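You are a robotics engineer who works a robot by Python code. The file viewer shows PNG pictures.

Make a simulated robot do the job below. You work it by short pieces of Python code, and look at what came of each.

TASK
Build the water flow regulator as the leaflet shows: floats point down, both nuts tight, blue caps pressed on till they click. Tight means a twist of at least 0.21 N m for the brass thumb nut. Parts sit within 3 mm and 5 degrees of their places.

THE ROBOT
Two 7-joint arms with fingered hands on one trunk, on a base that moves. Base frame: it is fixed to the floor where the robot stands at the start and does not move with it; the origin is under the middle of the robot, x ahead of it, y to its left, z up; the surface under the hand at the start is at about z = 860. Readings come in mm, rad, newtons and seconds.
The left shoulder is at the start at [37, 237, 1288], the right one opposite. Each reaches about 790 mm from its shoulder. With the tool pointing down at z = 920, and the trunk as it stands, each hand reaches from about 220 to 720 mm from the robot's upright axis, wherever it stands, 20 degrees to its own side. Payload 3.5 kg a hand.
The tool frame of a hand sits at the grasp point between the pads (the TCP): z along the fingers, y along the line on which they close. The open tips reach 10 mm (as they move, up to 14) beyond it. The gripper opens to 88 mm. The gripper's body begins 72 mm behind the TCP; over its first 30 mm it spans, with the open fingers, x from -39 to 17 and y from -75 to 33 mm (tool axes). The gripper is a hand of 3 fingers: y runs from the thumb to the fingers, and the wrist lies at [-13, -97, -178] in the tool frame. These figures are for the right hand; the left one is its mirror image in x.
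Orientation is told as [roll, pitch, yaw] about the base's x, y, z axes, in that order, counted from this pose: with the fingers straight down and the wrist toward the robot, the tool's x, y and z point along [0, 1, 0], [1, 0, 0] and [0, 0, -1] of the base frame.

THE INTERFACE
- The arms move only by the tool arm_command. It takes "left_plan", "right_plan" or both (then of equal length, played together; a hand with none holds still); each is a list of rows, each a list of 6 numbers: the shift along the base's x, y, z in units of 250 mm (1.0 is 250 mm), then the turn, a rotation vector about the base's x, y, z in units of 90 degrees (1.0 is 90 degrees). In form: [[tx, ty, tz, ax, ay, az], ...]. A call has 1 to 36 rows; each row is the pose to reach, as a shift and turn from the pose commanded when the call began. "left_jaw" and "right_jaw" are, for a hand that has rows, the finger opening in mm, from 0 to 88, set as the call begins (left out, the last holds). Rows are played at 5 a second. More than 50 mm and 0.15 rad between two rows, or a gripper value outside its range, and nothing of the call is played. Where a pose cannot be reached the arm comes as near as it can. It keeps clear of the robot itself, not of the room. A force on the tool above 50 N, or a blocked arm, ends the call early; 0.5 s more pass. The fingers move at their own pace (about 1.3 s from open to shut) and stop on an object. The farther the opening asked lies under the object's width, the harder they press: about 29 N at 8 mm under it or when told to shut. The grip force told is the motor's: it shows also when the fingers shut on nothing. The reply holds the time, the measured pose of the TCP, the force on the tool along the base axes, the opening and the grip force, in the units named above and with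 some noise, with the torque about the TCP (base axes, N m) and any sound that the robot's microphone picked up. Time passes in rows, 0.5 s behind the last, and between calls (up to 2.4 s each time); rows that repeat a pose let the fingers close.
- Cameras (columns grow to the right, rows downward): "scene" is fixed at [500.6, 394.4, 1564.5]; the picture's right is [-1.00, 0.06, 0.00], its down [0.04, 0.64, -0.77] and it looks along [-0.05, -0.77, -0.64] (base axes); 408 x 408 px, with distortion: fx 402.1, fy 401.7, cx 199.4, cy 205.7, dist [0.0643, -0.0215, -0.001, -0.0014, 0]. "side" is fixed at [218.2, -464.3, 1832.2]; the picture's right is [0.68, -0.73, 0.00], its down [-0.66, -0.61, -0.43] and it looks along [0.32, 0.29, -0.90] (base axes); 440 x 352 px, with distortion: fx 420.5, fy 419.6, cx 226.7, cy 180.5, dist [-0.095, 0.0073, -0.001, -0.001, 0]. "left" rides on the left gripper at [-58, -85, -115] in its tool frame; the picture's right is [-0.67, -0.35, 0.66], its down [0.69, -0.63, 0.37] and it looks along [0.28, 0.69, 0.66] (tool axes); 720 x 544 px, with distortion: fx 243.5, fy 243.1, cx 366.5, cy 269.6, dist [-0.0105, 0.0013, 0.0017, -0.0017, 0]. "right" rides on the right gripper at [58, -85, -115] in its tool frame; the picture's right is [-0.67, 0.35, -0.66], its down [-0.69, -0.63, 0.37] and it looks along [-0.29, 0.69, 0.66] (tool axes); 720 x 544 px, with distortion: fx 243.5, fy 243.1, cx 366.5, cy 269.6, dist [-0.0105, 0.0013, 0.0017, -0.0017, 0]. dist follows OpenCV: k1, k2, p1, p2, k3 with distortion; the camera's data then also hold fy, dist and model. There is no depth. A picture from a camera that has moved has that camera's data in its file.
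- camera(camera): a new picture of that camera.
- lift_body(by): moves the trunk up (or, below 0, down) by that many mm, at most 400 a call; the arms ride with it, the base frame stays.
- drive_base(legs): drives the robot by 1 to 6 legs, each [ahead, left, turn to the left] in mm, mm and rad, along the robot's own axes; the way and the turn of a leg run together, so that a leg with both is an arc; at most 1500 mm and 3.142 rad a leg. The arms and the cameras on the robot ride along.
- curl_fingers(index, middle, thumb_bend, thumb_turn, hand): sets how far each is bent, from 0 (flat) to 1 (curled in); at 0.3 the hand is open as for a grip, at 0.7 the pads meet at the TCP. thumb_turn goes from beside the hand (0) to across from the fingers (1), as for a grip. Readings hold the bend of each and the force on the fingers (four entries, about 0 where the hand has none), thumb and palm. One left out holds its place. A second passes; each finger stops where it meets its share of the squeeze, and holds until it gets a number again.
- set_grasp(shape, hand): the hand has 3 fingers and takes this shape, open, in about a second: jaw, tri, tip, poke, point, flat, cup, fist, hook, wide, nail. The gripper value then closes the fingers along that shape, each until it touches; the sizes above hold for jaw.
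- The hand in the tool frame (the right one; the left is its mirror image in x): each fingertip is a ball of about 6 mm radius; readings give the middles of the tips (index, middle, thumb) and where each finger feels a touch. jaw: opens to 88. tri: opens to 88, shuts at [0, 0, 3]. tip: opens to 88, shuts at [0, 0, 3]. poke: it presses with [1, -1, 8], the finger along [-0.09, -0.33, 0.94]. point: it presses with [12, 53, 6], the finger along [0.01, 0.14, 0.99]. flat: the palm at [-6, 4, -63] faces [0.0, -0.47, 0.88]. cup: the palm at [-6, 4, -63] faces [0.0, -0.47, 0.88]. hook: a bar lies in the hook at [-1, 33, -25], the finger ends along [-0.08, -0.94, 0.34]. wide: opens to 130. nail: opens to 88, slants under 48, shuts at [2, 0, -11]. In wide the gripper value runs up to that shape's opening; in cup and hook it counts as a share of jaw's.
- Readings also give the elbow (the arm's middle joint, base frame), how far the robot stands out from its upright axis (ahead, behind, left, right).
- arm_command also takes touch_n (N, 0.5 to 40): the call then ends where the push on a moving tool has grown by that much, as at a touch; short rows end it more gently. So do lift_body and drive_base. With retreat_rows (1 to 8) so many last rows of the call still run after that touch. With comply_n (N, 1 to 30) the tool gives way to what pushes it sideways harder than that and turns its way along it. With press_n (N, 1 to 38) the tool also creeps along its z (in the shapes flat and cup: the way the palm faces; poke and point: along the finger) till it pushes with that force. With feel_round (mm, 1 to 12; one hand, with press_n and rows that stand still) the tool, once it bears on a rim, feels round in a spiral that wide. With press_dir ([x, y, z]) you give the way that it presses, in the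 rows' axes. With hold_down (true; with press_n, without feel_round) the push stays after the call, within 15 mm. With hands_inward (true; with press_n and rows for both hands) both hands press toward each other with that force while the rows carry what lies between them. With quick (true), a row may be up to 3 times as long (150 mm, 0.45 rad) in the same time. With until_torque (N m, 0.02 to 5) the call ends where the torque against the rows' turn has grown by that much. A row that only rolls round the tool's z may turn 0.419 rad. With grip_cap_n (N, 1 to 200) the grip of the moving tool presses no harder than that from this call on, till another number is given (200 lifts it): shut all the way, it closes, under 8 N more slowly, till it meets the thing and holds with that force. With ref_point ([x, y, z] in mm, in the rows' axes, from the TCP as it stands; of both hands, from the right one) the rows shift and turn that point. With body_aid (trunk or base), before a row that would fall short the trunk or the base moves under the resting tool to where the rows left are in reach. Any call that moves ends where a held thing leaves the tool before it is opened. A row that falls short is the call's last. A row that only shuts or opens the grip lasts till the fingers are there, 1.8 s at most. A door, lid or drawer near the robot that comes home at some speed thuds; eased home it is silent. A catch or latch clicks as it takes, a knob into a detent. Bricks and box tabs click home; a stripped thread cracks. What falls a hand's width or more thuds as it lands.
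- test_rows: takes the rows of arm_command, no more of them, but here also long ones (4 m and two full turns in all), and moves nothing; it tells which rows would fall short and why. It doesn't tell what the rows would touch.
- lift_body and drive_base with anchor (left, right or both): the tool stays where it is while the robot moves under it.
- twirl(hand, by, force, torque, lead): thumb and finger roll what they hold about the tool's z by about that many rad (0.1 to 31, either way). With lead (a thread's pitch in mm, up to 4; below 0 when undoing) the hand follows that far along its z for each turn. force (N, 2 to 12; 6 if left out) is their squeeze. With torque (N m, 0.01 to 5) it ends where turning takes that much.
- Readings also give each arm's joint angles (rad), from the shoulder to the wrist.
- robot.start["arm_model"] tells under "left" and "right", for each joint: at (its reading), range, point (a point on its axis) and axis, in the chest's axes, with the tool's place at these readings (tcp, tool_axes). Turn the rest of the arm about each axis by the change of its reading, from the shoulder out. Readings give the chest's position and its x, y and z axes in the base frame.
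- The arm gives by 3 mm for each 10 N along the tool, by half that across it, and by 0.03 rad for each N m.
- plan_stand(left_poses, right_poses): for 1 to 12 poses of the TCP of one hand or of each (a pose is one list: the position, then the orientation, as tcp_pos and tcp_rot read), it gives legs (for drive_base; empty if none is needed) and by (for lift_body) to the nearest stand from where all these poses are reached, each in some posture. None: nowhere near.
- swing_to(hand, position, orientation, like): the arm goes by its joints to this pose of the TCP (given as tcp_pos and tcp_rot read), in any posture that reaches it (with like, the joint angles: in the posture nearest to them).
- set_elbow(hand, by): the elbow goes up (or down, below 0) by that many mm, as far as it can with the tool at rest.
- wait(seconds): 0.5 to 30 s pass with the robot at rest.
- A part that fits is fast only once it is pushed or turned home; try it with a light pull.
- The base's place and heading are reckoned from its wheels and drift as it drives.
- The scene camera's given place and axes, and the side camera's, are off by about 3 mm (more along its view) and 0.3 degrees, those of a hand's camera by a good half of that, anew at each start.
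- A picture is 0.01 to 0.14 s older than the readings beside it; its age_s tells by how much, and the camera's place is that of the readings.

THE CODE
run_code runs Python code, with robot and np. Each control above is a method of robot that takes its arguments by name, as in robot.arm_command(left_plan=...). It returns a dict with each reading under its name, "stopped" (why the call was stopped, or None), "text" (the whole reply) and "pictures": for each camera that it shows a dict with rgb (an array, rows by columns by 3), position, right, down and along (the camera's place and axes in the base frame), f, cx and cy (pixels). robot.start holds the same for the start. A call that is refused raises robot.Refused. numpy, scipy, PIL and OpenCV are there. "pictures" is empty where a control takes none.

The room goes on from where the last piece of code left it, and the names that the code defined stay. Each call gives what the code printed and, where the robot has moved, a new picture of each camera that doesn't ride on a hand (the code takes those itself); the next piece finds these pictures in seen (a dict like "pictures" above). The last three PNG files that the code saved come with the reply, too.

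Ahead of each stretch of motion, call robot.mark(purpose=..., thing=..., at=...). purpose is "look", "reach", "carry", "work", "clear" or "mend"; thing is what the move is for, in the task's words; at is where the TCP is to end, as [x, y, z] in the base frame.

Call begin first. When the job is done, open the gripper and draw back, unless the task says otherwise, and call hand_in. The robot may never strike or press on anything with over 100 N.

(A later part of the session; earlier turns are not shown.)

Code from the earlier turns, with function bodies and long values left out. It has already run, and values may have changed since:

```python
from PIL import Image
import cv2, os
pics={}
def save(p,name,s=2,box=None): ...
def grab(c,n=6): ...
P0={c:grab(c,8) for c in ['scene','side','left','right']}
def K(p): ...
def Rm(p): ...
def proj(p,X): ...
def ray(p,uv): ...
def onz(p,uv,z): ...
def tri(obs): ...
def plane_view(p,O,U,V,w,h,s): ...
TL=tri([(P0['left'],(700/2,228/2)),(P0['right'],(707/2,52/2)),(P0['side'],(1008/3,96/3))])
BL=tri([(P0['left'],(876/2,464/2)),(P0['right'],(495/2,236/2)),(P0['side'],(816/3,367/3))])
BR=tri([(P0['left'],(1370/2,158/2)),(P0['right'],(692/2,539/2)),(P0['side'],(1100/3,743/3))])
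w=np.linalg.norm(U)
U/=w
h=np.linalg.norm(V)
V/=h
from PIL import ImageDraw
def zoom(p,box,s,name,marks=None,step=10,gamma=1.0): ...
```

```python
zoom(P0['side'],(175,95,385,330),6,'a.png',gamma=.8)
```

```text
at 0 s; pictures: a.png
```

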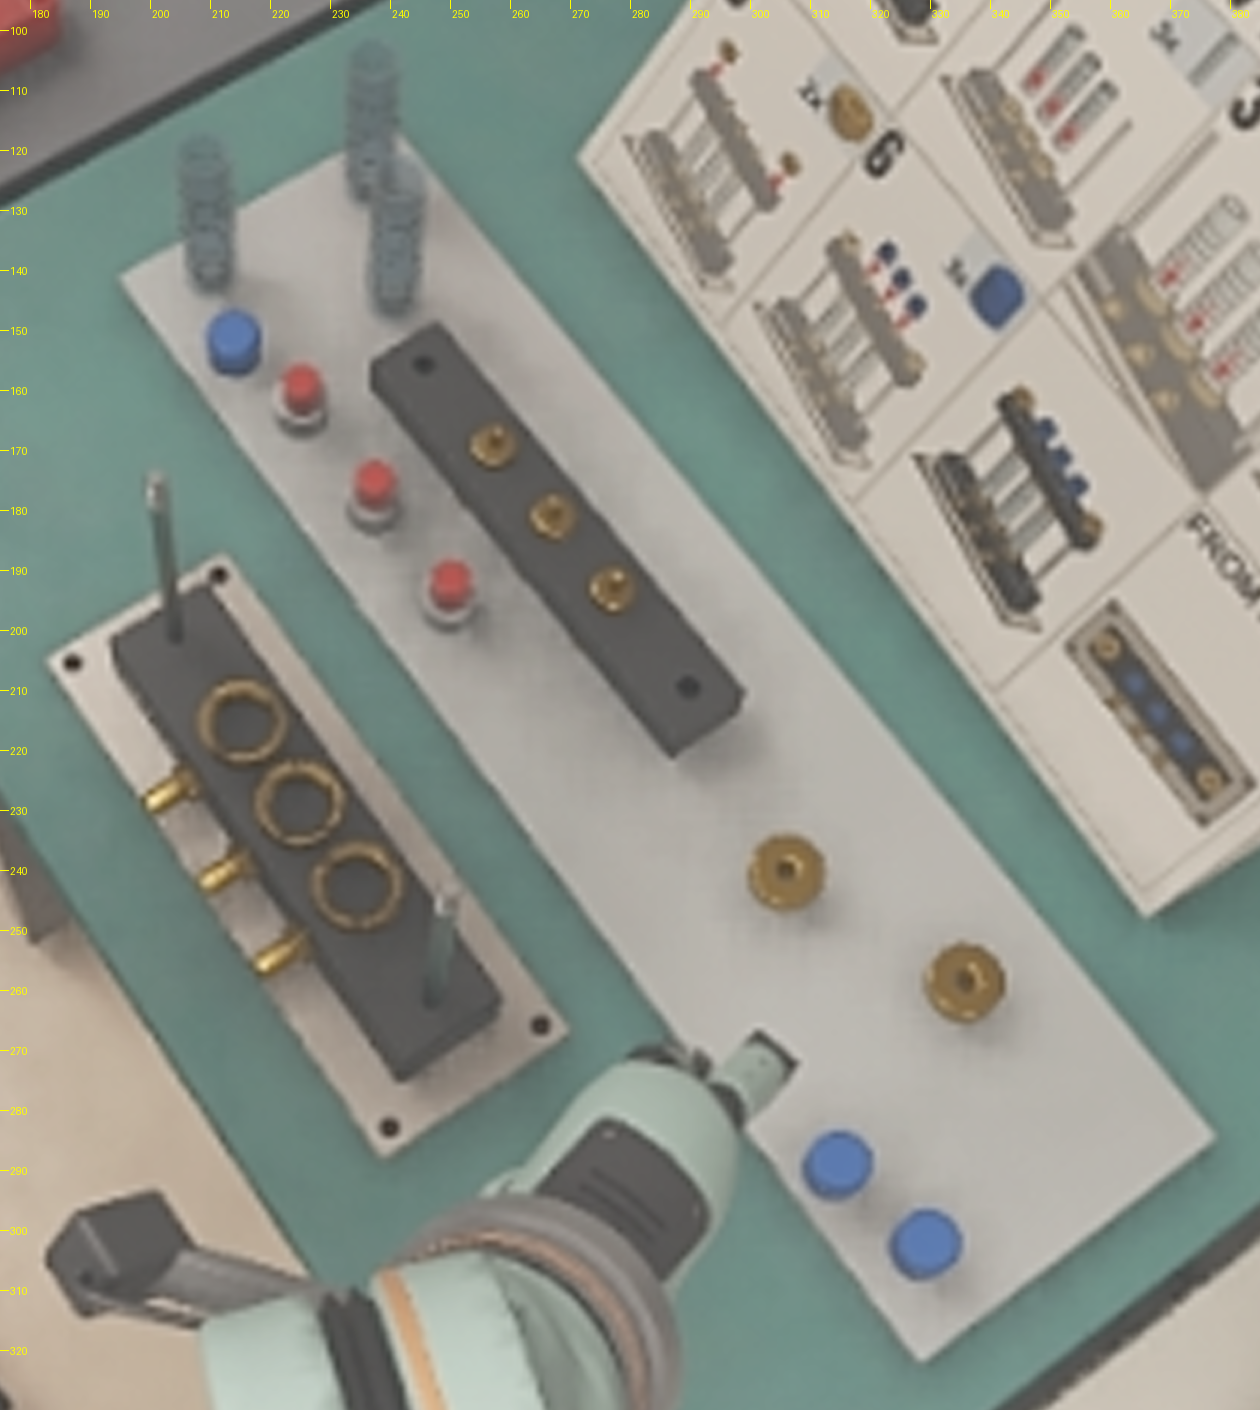

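```python
L=lambda x,y:(390+x/5,130+y/5)
Rr=lambda x,y:(60+x/4,20+y/4)
Sc=lambda x,y:(55+x/7,170+y/7)
Sd=lambda x,y:(175+x/6,95+y/6)
F={
'scr_nl':dict(left=L(956,1160),right=Rr(77,593),scene=Sc(1097,940),side=Sd(73,663)),
'scr_fl':dict(left=L(783,917),scene=Sc(863,905),side=Sd(219,575)),
'scr_nr':dict(right=Rr(517,1139),scene=Sc(1196,418),side=Sd(390,1128)),
'scr_fr':dict(right=Rr(696,1043),scene=Sc(1000,394),side=Sd(541,1026)),
'ring1':dict(left=L(1202,863),right=Rr(355,681),scene=Sc(1022,634),side=Sd(241,719)),
'ring2':dict(left=L(1425,777),right=Rr(431,778),scene=Sc(1045,543),side=Sd(299,802)),
'ring3':dict(right=Rr(505,875),scene=Sc(1065,458),side=Sd(357,885)),
'rodLtop':dict(left=L(908,790),right=Rr(260,218),side=Sd(156,482)),
'rodRtop':dict(right=Rr(706,815),side=Sd(449,895)),
'rodLbot':dict(left=L(961,964),right=Rr(260,576),scene=Sc(993,783),side=Sd(175,636)),
'rodRbot':dict(right=Rr(591,1000),scene=Sc(1087,383),side=Sd(431,1000)),
'holeL':dict(left=L(487,617),right=Rr(607,447),scene=Sc(451,835),side=Sd(424,364)),
'holeR':dict(left=L(1076,263),right=Rr(850,774),scene=Sc(613,423),side=Sd(689,687)),
'fl1':dict(left=L(494,761),right=Rr(463,406),scene=Sc(584,921),side=Sd(302,380)),
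'fl2':dict(left=L(662,674),right=Rr(545,518),scene=Sc(637,773),side=Sd(375,477)),
'fl3':dict(left=L(851,572),right=Rr(626,629),scene=Sc(686,640),side=Sd(452,577)),
'cap1':dict(left=L(404,850),right=Rr(375,342),scene=Sc(572,1071),side=Sd(234,335)),
'cap2':dict(right=Rr(969,1158),scene=Sc(904,157),side=Sd(840,1160)),
'cap3':dict(right=Rr(1035,1218),scene=Sc(903,92),side=Sd(928,1240)),
'nut1':dict(left=L(1448,116),right=Rr(921,931),side=Sd(787,869)),
'nut2':dict(right=Rr(1049,1026),side=Sd(966,980)),
'tray_nl':dict(left=L(291,995),right=Rr(212,245),scene=Sc(587,1339),side=Sd(119,277)),
'tray_nr':dict(right=Rr(1020,1318),scene=Sc(981,88),side=Sd(922,1362)),
'tray_fr':dict(right=Rr(1190,1139),scene=Sc(635,51),side=Sd(1217,1136)),
'tAtop':dict(left=L(192,805),right=Rr(366,74),scene=Sc(444,1003),side=Sd(205,160)),
'tBtop':dict(left=L(268,580),right=Rr(615,235),scene=Sc(301,800),side=Sd(397,185)),
'tCtop':dict(left=L(112,615),right=Rr(591,122),scene=Sc(122,965),side=Sd(372,65)),
'tAbot':dict(left=L(310,880),scene=Sc(487,1237),side=Sd(210,273)),
'tBbot':dict(left=L(374,680),scene=Sc(347,1031),side=Sd(394,297)),
'tCbot':dict(left=L(226,702),scene=Sc(189,1187)),
'bar_nl':dict(left=L(470,665),right=Rr(549,422),scene=Sc(500,879),side=Sd(369,364)),
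'bar_fl':dict(left=L(427,604),right=Rr(624,421),scene=Sc(377,868),side=Sd(437,321)),
'bar_fr':dict(left=L(1085,196),right=Rr(897,789),scene=Sc(574,391),side=Sd(746,690)),
'bar_nr':dict(left=L(1190,262),scene=Sc(675,402),side=Sd(675,739)),
'stem1':dict(left=L(619,508),scene=Sc(494,667)),
'stem2':dict(left=L(742,428),scene=Sc(533,571)),
'stem3':dict(left=L(883,343),scene=Sc(567,483)),
}
for k,o in F.items():
    X,e=tri([(P0[c],uv) for c,uv in o.items()]);print(k,X.round(1),e)
```

```text
scr_nl [ 442.7 -121.   867.2] [1.9, 4.2, 1.9, 3.2]
scr_fl [ 513.5 -139.7  862.6] [0.7, 0.2, 0.5]
scr_nr [ 388.5 -345.3  865.1] [3.8, 0.4, 3.7]
scr_fr [ 458.5 -362.2  865.1] [3.6, 0.6, 3.5]
ring1 [ 459.6 -202.7  913.2] [2.4, 3.8, 2.3, 2.5]
ring2 [ 450.1 -241.8  913.1] [2.3, 4.3, 2.1, 3.2]
ring3 [ 441.  -279.8  911.5] [3.6, 0.9, 3.6]
rodLtop [ 469.2 -156.6 1044.9] [1.7, 2.4, 3.1]
rodRtop [ 424.5 -330.7 1048. ] [3.5, 3.5]
rodLbot [ 471.6 -154.6  901.4] [2.3, 4.6, 2.4, 3.7]
rodRbot [ 429.7 -328.4  900.2] [3.8, 0.7, 3.8]
holeL [ 632.3 -145.1  901. ] [1.9, 3.7, 1.7, 3.2]
holeR [ 593.9 -320.5  900.1] [2.7, 3.9, 1.6, 2.8]
fl1 [ 591.6 -112.3  900.1] [1.7, 3.8, 1.6, 3.1]
fl2 [ 578.6 -165.5  900. ] [1.9, 4.0, 1.7, 3.1]
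fl3 [ 565.9 -219.   899.7] [2.6, 4.1, 1.7, 2.8]
cap1 [593.3 -70.8 888.3] [1.3, 4.0, 1.7, 3.7]
cap2 [ 490.1 -481.4  883.5] [3.2, 0.7, 2.8]
cap3 [ 489.1 -524.6  883. ] [3.2, 0.9, 2.6]
nut1 [ 565.1 -395.3  887.3] [1.7, 3.9, 3.0]
nut2 [ 581.7 -475.4  876.6] [2.7, 2.7]
tray_nl [587.9  -3.8 867.4] [0.8, 3.8, 1.5, 3.8]
tray_nr [ 456.4 -552.   863.1] [3.3, 1.2, 2.5]
tray_fr [ 601.7 -586.4  864.6] [2.8, 0.6, 2.4]
tAtop [613.9 -37.6 968.9] [1.7, 5.2, 2.7, 4.7]
tBtop [ 658.6 -104.3  967.7] [0.6, 3.2, 1.9, 3.6]
tCtop [696.4 -55.9 968. ] [1.8, 5.2, 2.6, 4.6]
tAbot [617.7 -35.5 864.8] [1.8, 0.8, 1.0]
tBbot [ 663.9 -104.2  865.2] [2.1, 1.3, 0.9]
tCbot [701.2 -55.6 867.5] [2.3, 2.3]
bar_nl [ 617.8 -128.6  902.4] [5.1, 3.5, 2.7, 4.1]
bar_fl [ 652.6 -135.3  900.1] [2.0, 3.4, 1.8, 3.1]
bar_fr [ 608.4 -338.6  899.5] [2.9, 3.3, 1.8, 2.2]
bar_nr [ 574.2 -333.3  897. ] [2.4, 1.6, 1.1]
stem1 [ 623.6 -196.9  913.9] [0.4, 0.4]
stem2 [ 614.7 -235.   916.2] [0.9, 0.9]
stem3 [ 606.4 -275.   915.1] [0.7, 0.7]
at 0 s; pictures: none, as the robot has not moved
```

```python
from scipy.spatial.transform import Rotation as Rot
from scipy.optimize import least_squares
for c in ['left','right']:
    for i in range(4):
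        r=robot.camera(camera=c);p=r['pictures'][c]
        print(c,p['position'],p['along'],p['right'],r.get(c+'_tcp_pos'),r.get(c+'_tcp_rot'))
print(r['text'])
def adj(p,d):
    q=dict(p);R=Rm(p)
    # d: shift in camera axes, rotation in camera axes
    q['position']=np.array(p['position'])+R.T@d[:3]
    R2=Rot.from_rotvec(d[3:6]).as_matrix()@R
    q['right'],q['down'],q['along']=R2
    return q
cams=['scene','side','left','right']
names=[k for k in F]
X0=np.array([tri([(P0[c],uv) for c,uv in F[k].items()])[0] for k in names])
sig={'scene':(3,3,5,.005,.005,.005),'side':(3,3,5,.005,.005,.005),'left':(1.7,1.7,3,.003,.003,.003),'right':(1.7,1.7,3,.003,.003,.003)}
loose=('tA','tB','tC','bar_nl','rodL','rodR','stem','nut')
def res(v):
    d=v[:24].reshape(4,6);X=v[24:].reshape(-1,3);out=[]
    Q={c:adj(P0[c],d[i]) for i,c in enumerate(cams)}
    for i,c in enumerate(cams): out+=list(d[i]/sig[c])
    for j,k in enumerate(names):
        for c,uv in F[k].items():
            out+=list((proj(Q[c],X[j])[0]-uv)/(0.8 if k.startswith(loose) else .25))
    return np.array(out)
s=least_squares(res,np.r_[np.zeros(24),X0.ravel()],loss='soft_l1',x_scale='jac')
D=dict(zip(cams,s.x[:24].reshape(4,6)));W=dict(zip(names,s.x[24:].reshape(-1,3)))
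np.set_printoptions(suppress=True,precision=4,linewidth=160)
for c in cams: print(c,D[c])
Q0={c:adj(P0[c],D[c]) for c in cams}
for k in names: print(k,W[k].round(1),[ (c[:2],(proj(Q0[c],W[k])[0]-uv).round(1).tolist()) for c,uv in F[k].items()])
```

```text
left [ 398.  -107.4 1304.2] [ 0.694   0.2859 -0.6608] [-0.3489 -0.6692 -0.6561] None None
left [ 398.  -107.4 1304.2] [ 0.694   0.2859 -0.6608] [-0.3489 -0.6692 -0.6561] None None
left [ 398.  -107.4 1304.2] [ 0.694   0.2859 -0.6608] [-0.3489 -0.6692 -0.6561] None None
left [ 398.  -107.4 1304.2] [ 0.694   0.2859 -0.6608] [-0.3489 -0.6692 -0.6561] None None
right [ 265.4 -379.1 1287.3] [ 0.6939 -0.2836 -0.6619] [ 0.3503 -0.6702  0.6544] None None
right [ 265.4 -379.1 1287.3] [ 0.6939 -0.2836 -0.6619] [ 0.3503 -0.6702  0.6544] None None
right [ 265.4 -379.1 1287.3] [ 0.6939 -0.2836 -0.6619] [ 0.3503 -0.6702  0.6544] None None
right [ 265.4 -379.1 1287.3] [ 0.6939 -0.2836 -0.6619] [ 0.3503 -0.6702  0.6544] None None
taken
scene [ 2.0586 -0.7627  0.5421 -0.0011  0.0007 -0.0029]
side [-0.8495 -0.8234  1.529  -0.003   0.0014 -0.003 ]
left [-0.4404  0.7963  2.6141  0.0001 -0.0003 -0.0041]
right [ 1.5089  0.4894  1.3752  0.0001 -0.0005  0.003 ]
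scr_nl [ 442.9 -120.   868.8] [('le', [0.0, 0.2]), ('ri', [0.2, -0.1]), ('sc', [0.0, 0.0]), ('si', [0.0, 0.0])]
scr_fl [ 512.5 -136.8  869.4] [('le', [0.0, 0.0]), ('sc', [-0.1, -0.0]), ('si', [-0.0, -0.0])]
scr_nr [ 388.3 -344.4  868.9] [('ri', [-0.0, 0.1]), ('sc', [-0.2, -0.1]), ('si', [-0.0, -0.0])]
scr_fr [ 457.8 -361.3  869.3] [('ri', [-0.1, 0.1]), ('sc', [0.0, -0.0]), ('si', [0.2, -0.1])]
ring1 [ 459.4 -201.8  914.7] [('le', [-0.1, -0.1]), ('ri', [-0.0, -0.0]), ('sc', [0.3, -0.0]), ('si', [0.1, 0.3])]
ring2 [ 449.9 -240.5  914.7] [('le', [-0.1, -0.1]), ('ri', [-0.1, 0.1]), ('sc', [0.1, -0.1]), ('si', [-0.1, -0.1])]
ring3 [ 440.5 -279.3  914.3] [('ri', [0.0, -0.0]), ('sc', [0.1, 0.0]), ('si', [0.0, 0.0])]
rodLtop [ 471.6 -153.7 1042.1] [('le', [0.1, 0.3]), ('ri', [0.2, -0.0]), ('si', [-0.0, -0.5])]
rodRtop [ 426.  -329.1 1046.6] [('ri', [0.1, 0.1]), ('si', [-0.3, -0.2])]
rodLbot [ 471.6 -153.7  903.6] [('le', [-0.2, 0.1]), ('ri', [-0.1, 0.3]), ('sc', [0.1, -0.4]), ('si', [0.1, -0.3])]
rodRbot [ 429.4 -327.7  903.8] [('ri', [-0.2, 0.2]), ('sc', [-0.0, -0.1]), ('si', [0.2, -0.3])]
holeL [ 631.6 -144.5  902.9] [('le', [0.1, -0.0]), ('ri', [-0.1, -0.0]), ('sc', [-0.0, 0.0]), ('si', [0.0, -0.0])]
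holeR [ 593.1 -319.   902. ] [('le', [0.1, -0.0]), ('ri', [0.1, -0.1]), ('sc', [-0.1, 0.2]), ('si', [-0.1, -0.0])]
fl1 [ 591.1 -111.7  901.9] [('le', [-0.0, -0.0]), ('ri', [0.1, -0.0]), ('sc', [0.0, 0.0]), ('si', [-0.0, 0.1])]
fl2 [ 578.  -164.6  902. ] [('le', [-0.1, -0.1]), ('ri', [0.1, -0.0]), ('sc', [0.2, 0.1]), ('si', [-0.1, 0.1])]
fl3 [ 565.4 -218.   901.6] [('le', [0.1, 0.2]), ('ri', [0.4, -0.2]), ('sc', [-0.0, 0.0]), ('si', [-0.1, 0.1])]
cap1 [592.9 -70.3 890.3] [('le', [0.0, -0.0]), ('ri', [0.1, 0.0]), ('sc', [0.1, 0.1]), ('si', [-0.1, -0.1])]
cap2 [ 488.6 -479.2  888.8] [('ri', [0.0, 0.0]), ('sc', [-0.1, -0.0]), ('si', [-0.1, 0.0])]
cap3 [ 487.4 -521.8  888.7] [('ri', [0.0, 0.1]), ('sc', [0.0, 0.0]), ('si', [0.0, -0.1])]
nut1 [ 566.2 -393.7  885.6] [('le', [0.1, 0.1]), ('ri', [0.0, -0.1]), ('si', [0.1, -0.1])]
nut2 [ 577.1 -473.1  886.2] [('ri', [-0.0, -0.0]), ('si', [0.0, 0.0])]
tray_nl [587.8  -3.5 869.2] [('le', [0.1, -0.2]), ('ri', [-0.2, 0.0]), ('sc', [-0.4, -0.0]), ('si', [-0.1, 0.0])]
tray_nr [ 454.9 -548.7  869.2] [('ri', [0.2, -0.1]), ('sc', [-0.0, 0.1]), ('si', [-0.2, 0.2])]
tray_fr [ 599.  -583.1  870.7] [('ri', [-0.1, 0.1]), ('sc', [-0.0, -0.1]), ('si', [0.0, -0.1])]
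tAtop [613.4 -36.9 970.9] [('le', [-1.1, -0.7]), ('ri', [-0.3, 1.0]), ('sc', [0.7, -0.1]), ('si', [-0.3, -0.8])]
tBtop [ 658.1 -104.1  969.2] [('le', [-0.1, -1.0]), ('ri', [-0.4, 0.0]), ('sc', [0.5, 0.4]), ('si', [0.3, -0.2])]
tCtop [695.9 -55.4 969.5] [('le', [-1.2, -0.5]), ('ri', [-0.7, 1.2]), ('sc', [0.3, -0.2]), ('si', [0.0, -0.7])]
tAbot [616.  -34.3 870.6] [('le', [-0.3, 0.6]), ('sc', [-0.3, -0.3]), ('si', [0.3, 0.4])]
tBbot [ 661.6 -102.4  871. ] [('le', [-0.2, 0.5]), ('sc', [-0.2, -0.3]), ('si', [0.2, 0.4])]
tCbot [698.3 -54.6 872.3] [('le', [0.2, 0.8]), ('sc', [-0.5, -0.4])]
bar_nl [ 617.4 -127.6  903.7] [('le', [1.1, 2.2]), ('ri', [0.0, -0.2]), ('sc', [-0.8, -0.2]), ('si', [0.5, -0.5])]
bar_fl [ 651.9 -134.9  901.9] [('le', [-0.0, -0.0]), ('ri', [-0.2, 0.0]), ('sc', [0.0, -0.0]), ('si', [0.3, -0.0])]
bar_fr [ 607.2 -337.3  901.4] [('le', [-0.1, -0.1]), ('ri', [-0.1, -0.1]), ('sc', [0.0, 0.0]), ('si', [0.1, 0.3])]
bar_nr [ 572.4 -329.   902.3] [('le', [0.0, 0.1]), ('sc', [-0.1, -0.1]), ('si', [0.1, -0.1])]
stem1 [ 620.5 -193.4  919.7] [('le', [-0.1, -0.3]), ('sc', [0.3, 0.3])]
stem2 [ 611.5 -230.7  922.6] [('le', [-0.0, -0.1]), ('sc', [0.1, 0.1])]
stem3 [ 603.  -269.7  921.9] [('le', [-0.1, -0.2]), ('sc', [0.3, 0.3])]
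at 0 s; pictures: none, as the robot has not moved
```

```python
for uv in [(390,465),(640,872),(888,192)]:
    print('table',onz(Q0['side'],(uv[0]/3,uv[1]/3),864).round())
print('corner',tri([(Q0['left'],(908/2,888/2)),(Q0['side'],(390/3,465/3))]), onz(Q0['right'],(497/2,897/2),864))
for uv in [(325,793),(495,960)]:
    print('base',[onz(Q0['side'],(uv[0]/3,uv[1]/3),z).round() for z in (150,250,350)])
yaw=-np.arctan2(18.9,77.5);print(yaw)
poses=[[615,-35,955],[660,-103,955],[697,-55,955],[697,-55,1080],[459,-202,990],[440,-279,1130],[591,-112,895],[612,-232,890],[577,-473,882],[487,-522,880],[429,-328,1060],[471,-154,1060]]
print(robot.plan_stand(right_poses=[p+[0,0,yaw] for p in poses])['text'])
for p in poses:
    print(p, robot.plan_stand(right_poses=[p+[0,0,yaw]])['text'], '| L:', robot.plan_stand(left_poses=[p+[0,0,yaw]])['text'])
```

```text
table [444.  96. 864.]
table [ 335. -311.  864.]
table [986. -34. 864.]
corner (array([443.6449,  98.5568, 861.1994]), [1.3, 1.3]) [ 287.0825 -539.251   864.    ]
base [array([206., 190., 150.]), array([206., 151., 250.]), array([207., 112., 350.])]
base [array([ 211., -140.,  150.]), array([ 211., -159.,  250.]), array([ 212., -178.,  350.])]
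-0.2392018955228554
legs: [[75.0, 75.0, 0.0], [0.0, 0.0, 0.262]]
by: 0.0
[615, -35, 955] legs: [[150.0, 0.0, 0.0]]
by: 0.0 | L: legs: [[75.0, -75.0, 0.0]]
by: 0.0
[660, -103, 955] legs: [[150.0, 0.0, 0.0]]
by: 0.0 | L: legs: [[150.0, -75.0, 0.0]]
by: 0.0
[697, -55, 955] legs: [[75.0, 75.0, 0.0]]
by: -200.0 | L: legs: [[75.0, -75.0, 0.0]]
by: -200.0
[697, -55, 1080] legs: [[150.0, 75.0, 0.0]]
by: 0.0 | L: legs: [[150.0, -75.0, 0.0]]
by: 0.0
[459, -202, 990] legs: []
by: 0.0 | L: legs: [[75.0, -75.0, 0.0]]
by: 0.0
[440, -279, 1130] legs: []
by: 0.0 | L: legs: [[75.0, -75.0, 0.0]]
by: 0.0
[591, -112, 895] legs: [[75.0, 75.0, 0.0]]
by: 0.0 | L: legs: [[75.0, -75.0, 0.0]]
by: -100.0
[612, -232, 890] legs: []
by: -200.0 | L: legs: [[150.0, -150.0, 0.0]]
by: -100.0
[577, -473, 882] legs: []
by: -200.0 | L: legs: [[75.0, -300.0, 0.0]]
by: -300.0
[487, -522, 880] legs: []
by: -100.0 | L: legs: [[75.0, -300.0, 0.0], [0.0, 0.0, -0.262]]
by: -100.0
[429, -328, 1060] legs: []
by: 0.0 | L: legs: [[75.0, -150.0, 0.0]]
by: 0.0
[471, -154, 1060] legs: []
by: 0.0 | L: legs: [[0.0, -75.0, 0.0]]
by: 0.0
at 0 s; pictures: scene, side
```

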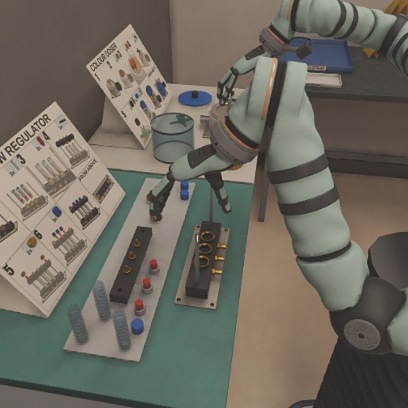

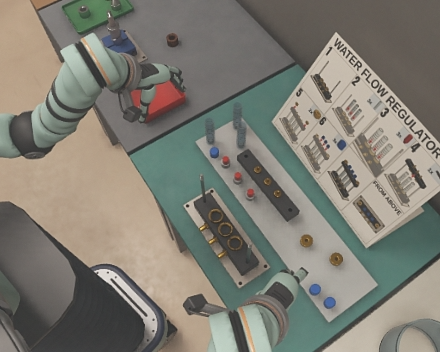

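```python
R0=np.array([[0,1,0],[1,0,0],[0,0,-1.]]).T
def Rtool(rpy): return Rot.from_euler('xyz',rpy).as_matrix()@R0
S={'r':robot.start}
LOG=[]
def st(h): return np.array(S['r'][h+'_tcp_pos'],float),np.array(S['r'][h+'_tcp_rot'],float)
def show(r,hs=('left','right')):
    print('t',r.get('time'),'stopped:',r.get('stopped'))
    for h in hs:
        print(' ',h,r[h+'_tcp_pos'],r[h+'_tcp_rot'],'F',r[h+'_ft_force'],'T',r[h+'_ft_torque'],'w',r[h+'_gripper_width'],'gf',r[h+'_gripper_force'])
    for l in r['text'].split('\n'):
        k=l.split(':')[0]
        if not (k.startswith(('left_','right_','time','trunk','robot x','stands','chest'))): print('  >',l)
def upd(r,hs=('left','right')):
    S['r']=r;LOG.append(r);show(r,hs);return r
robot.mark(purpose='reach',thing='tubes',at=[660,-103,1010])
r=upd(robot.drive_base(legs=[[72,-136,-0.241]]))
print(r['robot x, y, heading'],r['chest position'])
P1={c:grab(c,6) for c in cams}
for h in ['left','right']:
    p,o=st(h);Rt=Rtool(o)
    print(h,Rt.T@(P1[h]['position']-p),Rm(P1[h])@Rt)
    p=np.array(robot.start[h+'_tcp_pos']);Rt=Rtool(robot.start[h+'_tcp_rot'])
    print(h,'start',Rt.T@(P0[h]['position']-p),Rm(P0[h])@Rt)
for h in ['left','right']:
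    zoom(P1[h],(0,0,720,544),2,h+'.png',marks=proj(adj(P1[h],D[h]),np.array(list(W.values()))),step=50)
```

```text
t 2.0 stopped: None
  left [512.0, -312.5, 1188.4] [0.004, 0.001, -0.243] F [0.1, 0.0, -0.1] T [-0.05, -0.04, 0.03] w 87.5 gf 0.0
  right [289.8, -655.7, 1171.1] [0.004, 0.002, -0.243] F [-0.3, 0.2, 0.4] T [-0.02, 0.03, 0.0] w 87.6 gf 0.0
[50.5, -144.9, -0.241] [35.5, -145.9, 1276.7]
left [ -57.7204  -86.4524 -115.8454] [[-0.67   -0.3486  0.6554]
 [ 0.6852 -0.6303  0.3651]
 [ 0.2858  0.6936  0.6612]]
left start [ -55.3492  -86.4509 -117.0077] [[-0.6712 -0.3469  0.6551]
 [ 0.6848 -0.6286  0.3685]
 [ 0.2839  0.696   0.6596]]
right [  56.7544  -85.2751 -115.7036] [[-0.6684  0.3488 -0.6568]
 [-0.6867 -0.6287  0.365 ]
 [-0.2856  0.695   0.6599]]
right start [  59.5128  -84.838  -114.4781] [[-0.6686  0.3476 -0.6574]
 [-0.6855 -0.6309  0.3636]
 [-0.2883  0.6937  0.6601]]
at 2 s; pictures: scene, side, left.png, right.png
```

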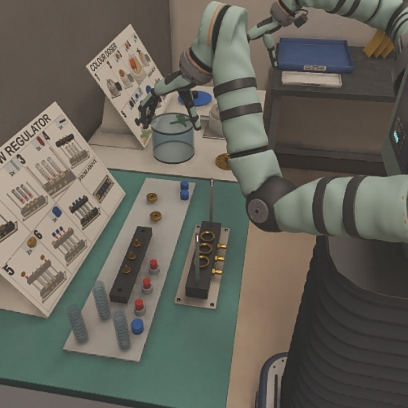

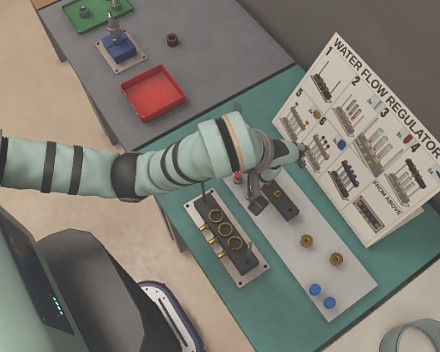

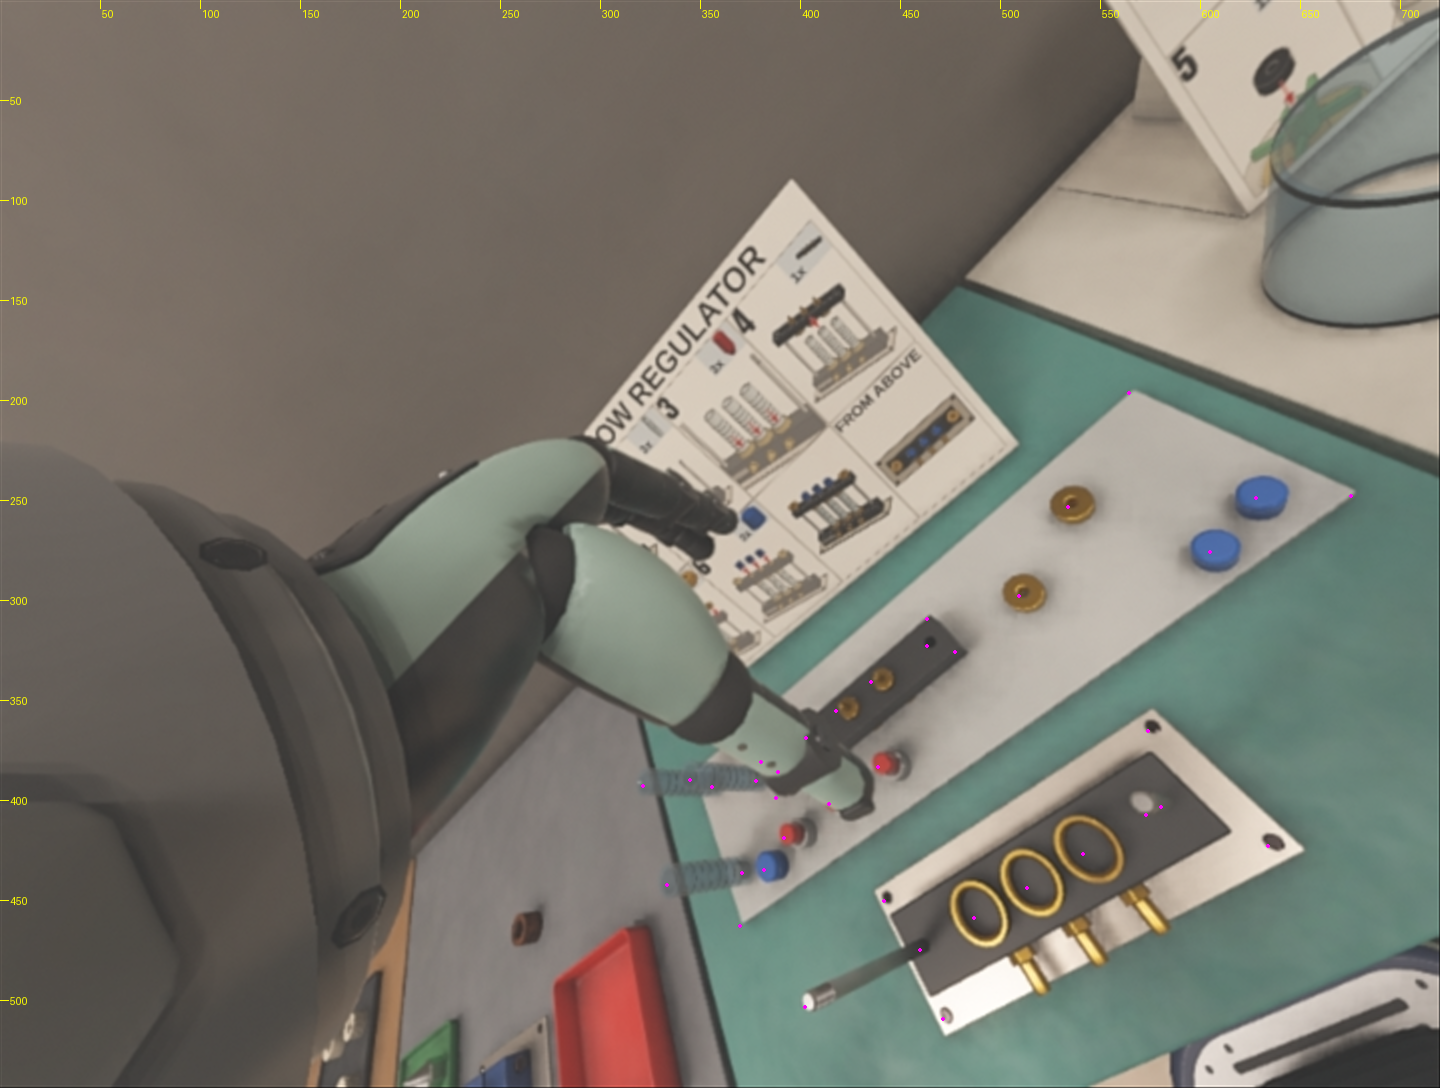

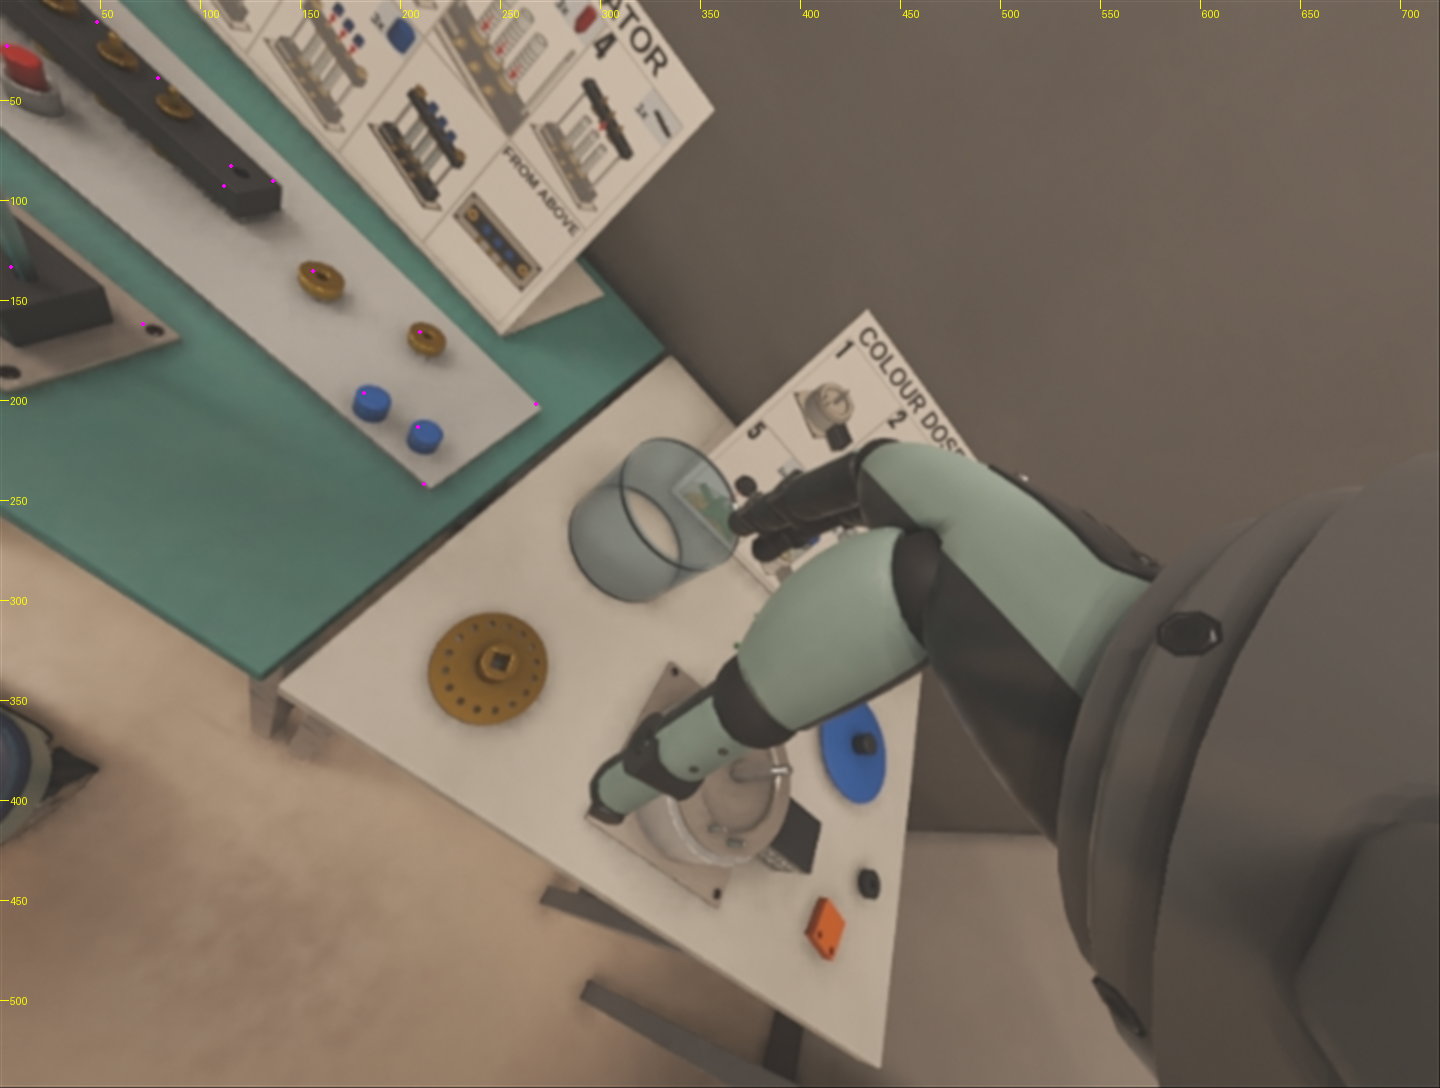

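```python
zoom(P1['left'],(400,330,670,530),6,'a.png',gamma=.9)
zoom(P1['left'],(420,180,690,360),6,'b.png',gamma=.9)
zoom(P1['right'],(0,0,290,260),5,'c.png',gamma=.8)
```

```text
at 2 s; pictures: a.png, b.png, c.png
```

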